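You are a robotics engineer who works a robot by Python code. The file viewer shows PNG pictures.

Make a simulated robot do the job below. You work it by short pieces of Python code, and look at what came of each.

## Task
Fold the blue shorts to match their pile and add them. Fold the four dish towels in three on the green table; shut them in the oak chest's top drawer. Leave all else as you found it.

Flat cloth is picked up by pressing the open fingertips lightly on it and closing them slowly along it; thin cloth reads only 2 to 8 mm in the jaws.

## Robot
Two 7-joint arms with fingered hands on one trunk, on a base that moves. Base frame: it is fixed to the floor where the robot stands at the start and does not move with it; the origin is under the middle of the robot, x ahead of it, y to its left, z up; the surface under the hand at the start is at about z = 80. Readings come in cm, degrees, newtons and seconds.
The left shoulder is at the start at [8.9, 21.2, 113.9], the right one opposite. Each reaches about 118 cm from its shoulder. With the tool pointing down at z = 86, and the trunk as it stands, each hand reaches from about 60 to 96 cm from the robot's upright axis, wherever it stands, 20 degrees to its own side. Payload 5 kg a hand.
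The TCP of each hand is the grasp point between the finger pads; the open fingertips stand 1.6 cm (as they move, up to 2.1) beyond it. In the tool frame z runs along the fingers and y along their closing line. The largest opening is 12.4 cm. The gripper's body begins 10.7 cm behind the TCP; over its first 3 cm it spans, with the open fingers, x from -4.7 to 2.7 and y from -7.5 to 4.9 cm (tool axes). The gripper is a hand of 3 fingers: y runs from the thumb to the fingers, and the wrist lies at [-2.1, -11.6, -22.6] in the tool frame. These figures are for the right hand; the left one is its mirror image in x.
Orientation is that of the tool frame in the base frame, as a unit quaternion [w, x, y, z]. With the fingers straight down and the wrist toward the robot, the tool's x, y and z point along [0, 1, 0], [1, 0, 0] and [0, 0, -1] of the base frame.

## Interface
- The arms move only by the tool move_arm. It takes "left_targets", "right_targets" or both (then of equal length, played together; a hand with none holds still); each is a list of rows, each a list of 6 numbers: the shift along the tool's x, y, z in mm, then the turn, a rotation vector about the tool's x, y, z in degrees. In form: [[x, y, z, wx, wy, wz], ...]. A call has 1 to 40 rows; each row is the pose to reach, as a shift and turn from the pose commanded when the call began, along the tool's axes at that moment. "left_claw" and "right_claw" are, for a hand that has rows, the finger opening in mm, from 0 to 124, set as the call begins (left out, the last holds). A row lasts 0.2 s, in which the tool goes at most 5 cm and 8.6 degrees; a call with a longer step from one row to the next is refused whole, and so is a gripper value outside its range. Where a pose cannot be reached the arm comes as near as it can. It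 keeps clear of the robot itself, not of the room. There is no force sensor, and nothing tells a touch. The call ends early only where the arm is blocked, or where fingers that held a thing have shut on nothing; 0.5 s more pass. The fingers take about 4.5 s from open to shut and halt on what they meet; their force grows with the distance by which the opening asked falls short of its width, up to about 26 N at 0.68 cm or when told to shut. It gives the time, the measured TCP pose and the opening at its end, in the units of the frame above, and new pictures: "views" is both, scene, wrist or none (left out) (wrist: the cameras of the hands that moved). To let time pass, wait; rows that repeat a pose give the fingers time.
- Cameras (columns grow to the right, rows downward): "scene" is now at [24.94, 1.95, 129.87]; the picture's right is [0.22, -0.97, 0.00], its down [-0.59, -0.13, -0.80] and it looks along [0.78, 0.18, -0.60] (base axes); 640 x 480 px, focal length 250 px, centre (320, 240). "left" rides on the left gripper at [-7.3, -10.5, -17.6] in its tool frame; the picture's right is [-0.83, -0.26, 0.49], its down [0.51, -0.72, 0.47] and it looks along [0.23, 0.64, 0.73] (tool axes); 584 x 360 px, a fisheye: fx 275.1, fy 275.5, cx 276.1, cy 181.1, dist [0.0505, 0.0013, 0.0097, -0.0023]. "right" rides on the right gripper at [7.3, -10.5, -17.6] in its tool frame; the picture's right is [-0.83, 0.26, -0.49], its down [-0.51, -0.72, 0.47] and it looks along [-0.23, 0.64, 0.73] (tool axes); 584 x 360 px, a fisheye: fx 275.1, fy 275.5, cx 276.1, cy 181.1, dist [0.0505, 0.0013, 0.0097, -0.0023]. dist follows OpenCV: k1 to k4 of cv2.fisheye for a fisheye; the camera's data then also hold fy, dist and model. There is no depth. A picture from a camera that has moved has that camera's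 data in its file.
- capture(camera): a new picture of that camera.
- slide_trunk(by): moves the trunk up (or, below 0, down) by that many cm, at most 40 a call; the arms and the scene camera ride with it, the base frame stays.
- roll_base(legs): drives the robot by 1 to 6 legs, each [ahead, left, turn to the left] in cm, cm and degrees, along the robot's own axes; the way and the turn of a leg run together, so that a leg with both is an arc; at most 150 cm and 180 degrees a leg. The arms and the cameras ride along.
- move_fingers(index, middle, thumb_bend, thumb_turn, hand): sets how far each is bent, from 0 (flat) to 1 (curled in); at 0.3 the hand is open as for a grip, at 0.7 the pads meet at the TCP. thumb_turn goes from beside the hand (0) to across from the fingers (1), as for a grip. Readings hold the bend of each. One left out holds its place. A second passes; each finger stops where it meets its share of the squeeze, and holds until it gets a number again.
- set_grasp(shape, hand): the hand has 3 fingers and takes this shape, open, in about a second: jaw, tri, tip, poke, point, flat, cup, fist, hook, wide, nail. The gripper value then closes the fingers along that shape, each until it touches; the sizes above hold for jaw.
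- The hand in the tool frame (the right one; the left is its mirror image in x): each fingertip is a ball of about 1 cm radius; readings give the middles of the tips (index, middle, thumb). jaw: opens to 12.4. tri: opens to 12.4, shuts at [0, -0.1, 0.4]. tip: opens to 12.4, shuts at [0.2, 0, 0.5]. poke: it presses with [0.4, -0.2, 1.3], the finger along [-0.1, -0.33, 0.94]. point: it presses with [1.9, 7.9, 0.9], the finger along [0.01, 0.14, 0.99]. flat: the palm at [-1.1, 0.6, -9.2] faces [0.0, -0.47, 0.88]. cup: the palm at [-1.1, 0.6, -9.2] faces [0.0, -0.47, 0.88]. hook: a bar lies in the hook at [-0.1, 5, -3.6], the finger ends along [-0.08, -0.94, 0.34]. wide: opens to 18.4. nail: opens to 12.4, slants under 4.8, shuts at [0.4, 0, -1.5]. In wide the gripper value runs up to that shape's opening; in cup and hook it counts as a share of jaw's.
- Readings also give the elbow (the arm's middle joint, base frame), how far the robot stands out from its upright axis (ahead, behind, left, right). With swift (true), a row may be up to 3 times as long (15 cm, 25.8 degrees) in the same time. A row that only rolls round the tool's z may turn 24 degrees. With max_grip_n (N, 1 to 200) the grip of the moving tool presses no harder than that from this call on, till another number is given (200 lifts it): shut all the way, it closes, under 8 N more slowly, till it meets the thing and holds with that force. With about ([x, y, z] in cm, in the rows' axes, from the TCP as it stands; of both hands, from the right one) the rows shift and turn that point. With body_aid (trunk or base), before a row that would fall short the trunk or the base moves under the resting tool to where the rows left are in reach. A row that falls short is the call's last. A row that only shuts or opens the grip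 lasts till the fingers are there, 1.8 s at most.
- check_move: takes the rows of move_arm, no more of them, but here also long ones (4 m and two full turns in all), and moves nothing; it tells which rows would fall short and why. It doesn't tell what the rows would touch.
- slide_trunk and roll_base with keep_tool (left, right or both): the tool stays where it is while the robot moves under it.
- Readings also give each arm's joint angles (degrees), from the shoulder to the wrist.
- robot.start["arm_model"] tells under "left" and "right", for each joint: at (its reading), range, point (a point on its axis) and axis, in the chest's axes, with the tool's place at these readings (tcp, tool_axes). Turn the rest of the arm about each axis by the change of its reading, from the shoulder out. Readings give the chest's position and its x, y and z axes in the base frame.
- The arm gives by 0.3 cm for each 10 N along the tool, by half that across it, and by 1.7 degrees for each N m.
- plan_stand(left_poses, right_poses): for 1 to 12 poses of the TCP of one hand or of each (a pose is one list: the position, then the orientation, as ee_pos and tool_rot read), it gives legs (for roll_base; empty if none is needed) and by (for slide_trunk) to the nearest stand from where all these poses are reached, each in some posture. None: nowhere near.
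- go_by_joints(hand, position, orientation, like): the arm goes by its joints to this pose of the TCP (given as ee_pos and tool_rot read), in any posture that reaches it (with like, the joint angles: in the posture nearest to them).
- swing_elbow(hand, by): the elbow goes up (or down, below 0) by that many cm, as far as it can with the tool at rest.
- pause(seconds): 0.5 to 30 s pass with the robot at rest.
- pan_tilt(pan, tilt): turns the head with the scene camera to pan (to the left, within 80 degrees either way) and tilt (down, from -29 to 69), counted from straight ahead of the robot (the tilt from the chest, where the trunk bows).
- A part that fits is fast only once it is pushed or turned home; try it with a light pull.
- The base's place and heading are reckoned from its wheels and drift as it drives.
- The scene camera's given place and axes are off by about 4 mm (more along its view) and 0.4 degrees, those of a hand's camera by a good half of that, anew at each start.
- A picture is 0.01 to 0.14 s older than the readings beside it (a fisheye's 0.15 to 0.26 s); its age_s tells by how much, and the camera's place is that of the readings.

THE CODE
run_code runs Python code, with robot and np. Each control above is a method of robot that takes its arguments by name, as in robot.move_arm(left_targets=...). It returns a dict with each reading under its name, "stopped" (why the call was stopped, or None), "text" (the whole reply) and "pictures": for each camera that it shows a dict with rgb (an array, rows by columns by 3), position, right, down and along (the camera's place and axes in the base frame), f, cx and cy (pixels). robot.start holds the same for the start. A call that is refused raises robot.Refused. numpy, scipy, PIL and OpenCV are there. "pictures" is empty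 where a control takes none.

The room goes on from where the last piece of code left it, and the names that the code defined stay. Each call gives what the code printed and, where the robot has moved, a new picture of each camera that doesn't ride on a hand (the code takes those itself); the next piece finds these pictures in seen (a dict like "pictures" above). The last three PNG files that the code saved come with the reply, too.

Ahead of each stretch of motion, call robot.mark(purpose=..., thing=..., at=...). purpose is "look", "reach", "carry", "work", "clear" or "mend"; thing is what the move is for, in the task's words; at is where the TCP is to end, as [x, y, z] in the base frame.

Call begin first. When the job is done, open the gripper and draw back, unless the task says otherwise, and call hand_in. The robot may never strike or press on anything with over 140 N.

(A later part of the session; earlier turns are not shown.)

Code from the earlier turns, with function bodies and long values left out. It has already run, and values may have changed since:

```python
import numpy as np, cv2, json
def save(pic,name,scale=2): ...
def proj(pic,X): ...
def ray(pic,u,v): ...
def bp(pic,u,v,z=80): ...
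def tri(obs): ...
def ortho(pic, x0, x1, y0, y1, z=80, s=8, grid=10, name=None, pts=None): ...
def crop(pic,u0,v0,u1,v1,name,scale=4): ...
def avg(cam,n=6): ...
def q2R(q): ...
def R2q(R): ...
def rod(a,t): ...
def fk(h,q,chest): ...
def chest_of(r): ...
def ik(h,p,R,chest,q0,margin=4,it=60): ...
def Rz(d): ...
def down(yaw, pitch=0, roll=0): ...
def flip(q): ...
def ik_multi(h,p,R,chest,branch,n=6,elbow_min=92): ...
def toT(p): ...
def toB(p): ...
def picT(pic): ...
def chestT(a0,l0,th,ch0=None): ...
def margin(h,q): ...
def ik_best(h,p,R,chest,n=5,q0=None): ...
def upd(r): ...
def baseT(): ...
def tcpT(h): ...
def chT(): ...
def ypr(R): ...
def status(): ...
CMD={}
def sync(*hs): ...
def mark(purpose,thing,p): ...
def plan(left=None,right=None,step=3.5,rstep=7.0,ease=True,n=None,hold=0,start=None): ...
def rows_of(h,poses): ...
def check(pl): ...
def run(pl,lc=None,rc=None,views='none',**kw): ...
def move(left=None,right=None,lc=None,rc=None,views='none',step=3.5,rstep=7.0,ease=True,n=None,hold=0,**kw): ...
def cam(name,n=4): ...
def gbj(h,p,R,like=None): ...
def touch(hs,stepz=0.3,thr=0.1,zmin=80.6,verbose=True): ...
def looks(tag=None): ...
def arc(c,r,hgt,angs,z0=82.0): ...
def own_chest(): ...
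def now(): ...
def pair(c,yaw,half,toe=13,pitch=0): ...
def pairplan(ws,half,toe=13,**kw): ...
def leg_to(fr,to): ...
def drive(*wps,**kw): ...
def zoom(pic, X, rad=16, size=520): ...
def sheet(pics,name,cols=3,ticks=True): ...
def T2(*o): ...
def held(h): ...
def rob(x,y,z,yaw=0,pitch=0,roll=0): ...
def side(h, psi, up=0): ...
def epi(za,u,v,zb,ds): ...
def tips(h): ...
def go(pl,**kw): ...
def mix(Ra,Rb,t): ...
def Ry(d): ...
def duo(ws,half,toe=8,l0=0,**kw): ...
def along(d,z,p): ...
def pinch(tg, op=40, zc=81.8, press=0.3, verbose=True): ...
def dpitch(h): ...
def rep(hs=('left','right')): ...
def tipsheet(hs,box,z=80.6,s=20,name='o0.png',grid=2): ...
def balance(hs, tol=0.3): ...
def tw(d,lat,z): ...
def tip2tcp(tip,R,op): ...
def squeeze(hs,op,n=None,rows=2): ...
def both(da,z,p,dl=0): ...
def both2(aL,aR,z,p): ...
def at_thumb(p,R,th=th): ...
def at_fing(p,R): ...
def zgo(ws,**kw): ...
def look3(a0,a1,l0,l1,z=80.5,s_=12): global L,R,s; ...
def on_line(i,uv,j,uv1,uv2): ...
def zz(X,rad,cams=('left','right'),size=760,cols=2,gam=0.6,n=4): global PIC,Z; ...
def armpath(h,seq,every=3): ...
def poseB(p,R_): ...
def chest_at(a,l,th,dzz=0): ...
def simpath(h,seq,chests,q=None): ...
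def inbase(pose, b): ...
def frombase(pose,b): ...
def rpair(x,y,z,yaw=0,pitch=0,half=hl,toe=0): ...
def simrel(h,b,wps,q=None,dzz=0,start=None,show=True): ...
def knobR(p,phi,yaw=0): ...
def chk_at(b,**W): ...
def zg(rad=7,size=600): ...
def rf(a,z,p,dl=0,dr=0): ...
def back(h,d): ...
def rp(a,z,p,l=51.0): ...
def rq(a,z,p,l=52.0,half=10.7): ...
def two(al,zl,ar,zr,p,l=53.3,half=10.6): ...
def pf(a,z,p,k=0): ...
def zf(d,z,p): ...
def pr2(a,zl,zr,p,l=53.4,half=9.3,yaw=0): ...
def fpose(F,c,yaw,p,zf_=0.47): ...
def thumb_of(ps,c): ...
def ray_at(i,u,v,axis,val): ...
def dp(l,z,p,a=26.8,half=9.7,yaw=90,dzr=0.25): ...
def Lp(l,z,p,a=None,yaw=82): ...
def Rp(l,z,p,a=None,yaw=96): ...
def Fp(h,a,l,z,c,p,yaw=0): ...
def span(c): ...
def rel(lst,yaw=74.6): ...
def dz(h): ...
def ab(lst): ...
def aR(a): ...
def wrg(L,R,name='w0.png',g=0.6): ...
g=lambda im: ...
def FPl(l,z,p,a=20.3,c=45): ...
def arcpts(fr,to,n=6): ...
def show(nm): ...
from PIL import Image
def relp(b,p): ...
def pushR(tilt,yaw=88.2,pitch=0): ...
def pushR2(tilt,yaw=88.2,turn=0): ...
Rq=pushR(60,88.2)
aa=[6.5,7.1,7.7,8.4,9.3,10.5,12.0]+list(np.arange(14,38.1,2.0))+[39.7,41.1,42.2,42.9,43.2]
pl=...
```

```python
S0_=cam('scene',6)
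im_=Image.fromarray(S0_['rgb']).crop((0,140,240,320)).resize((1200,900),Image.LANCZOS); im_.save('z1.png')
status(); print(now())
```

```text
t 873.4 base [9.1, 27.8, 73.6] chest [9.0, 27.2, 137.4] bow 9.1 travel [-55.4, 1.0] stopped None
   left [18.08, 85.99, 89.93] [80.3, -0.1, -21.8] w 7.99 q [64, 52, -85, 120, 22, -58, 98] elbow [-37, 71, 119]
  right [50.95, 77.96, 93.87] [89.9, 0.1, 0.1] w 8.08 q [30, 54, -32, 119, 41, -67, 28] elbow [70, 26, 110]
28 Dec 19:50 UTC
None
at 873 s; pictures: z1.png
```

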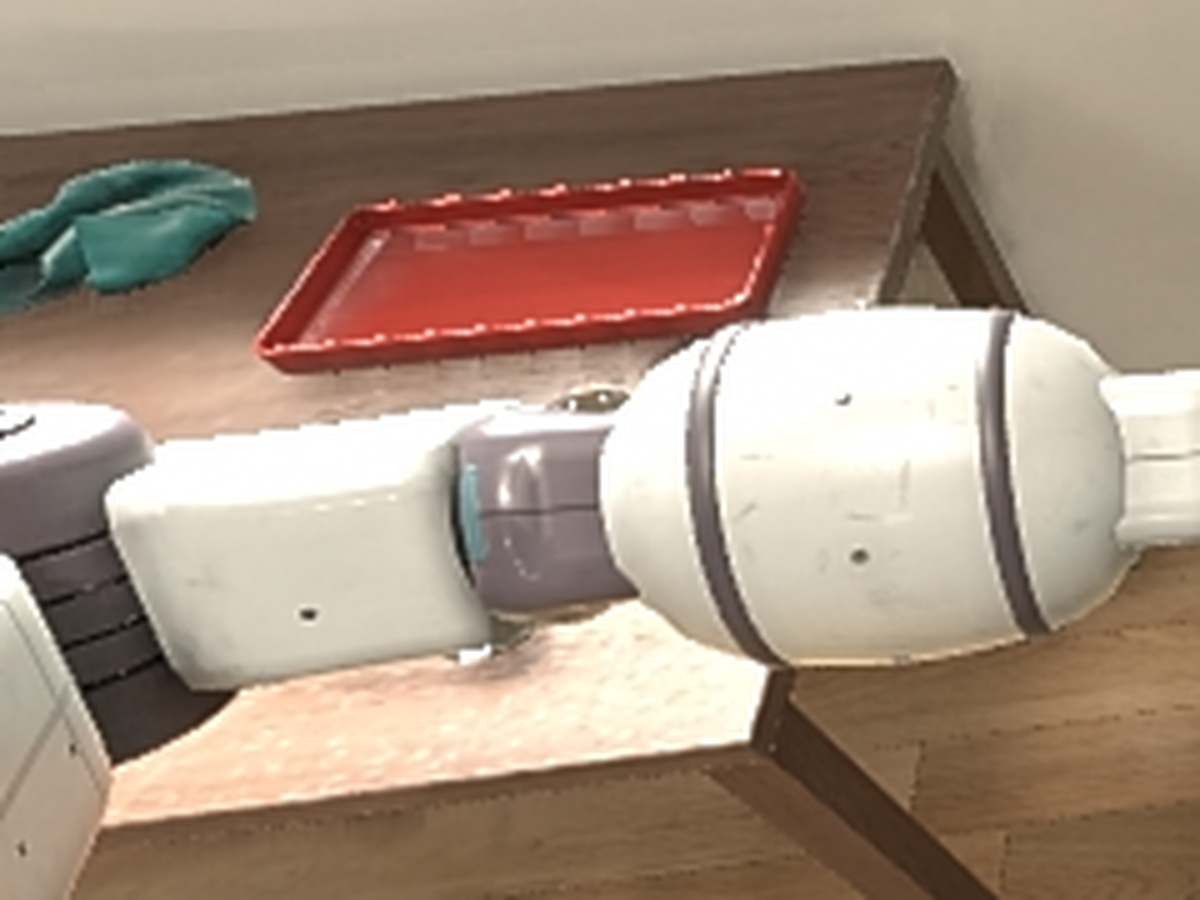

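Request:
hand_in()

```text
Handed in.
```

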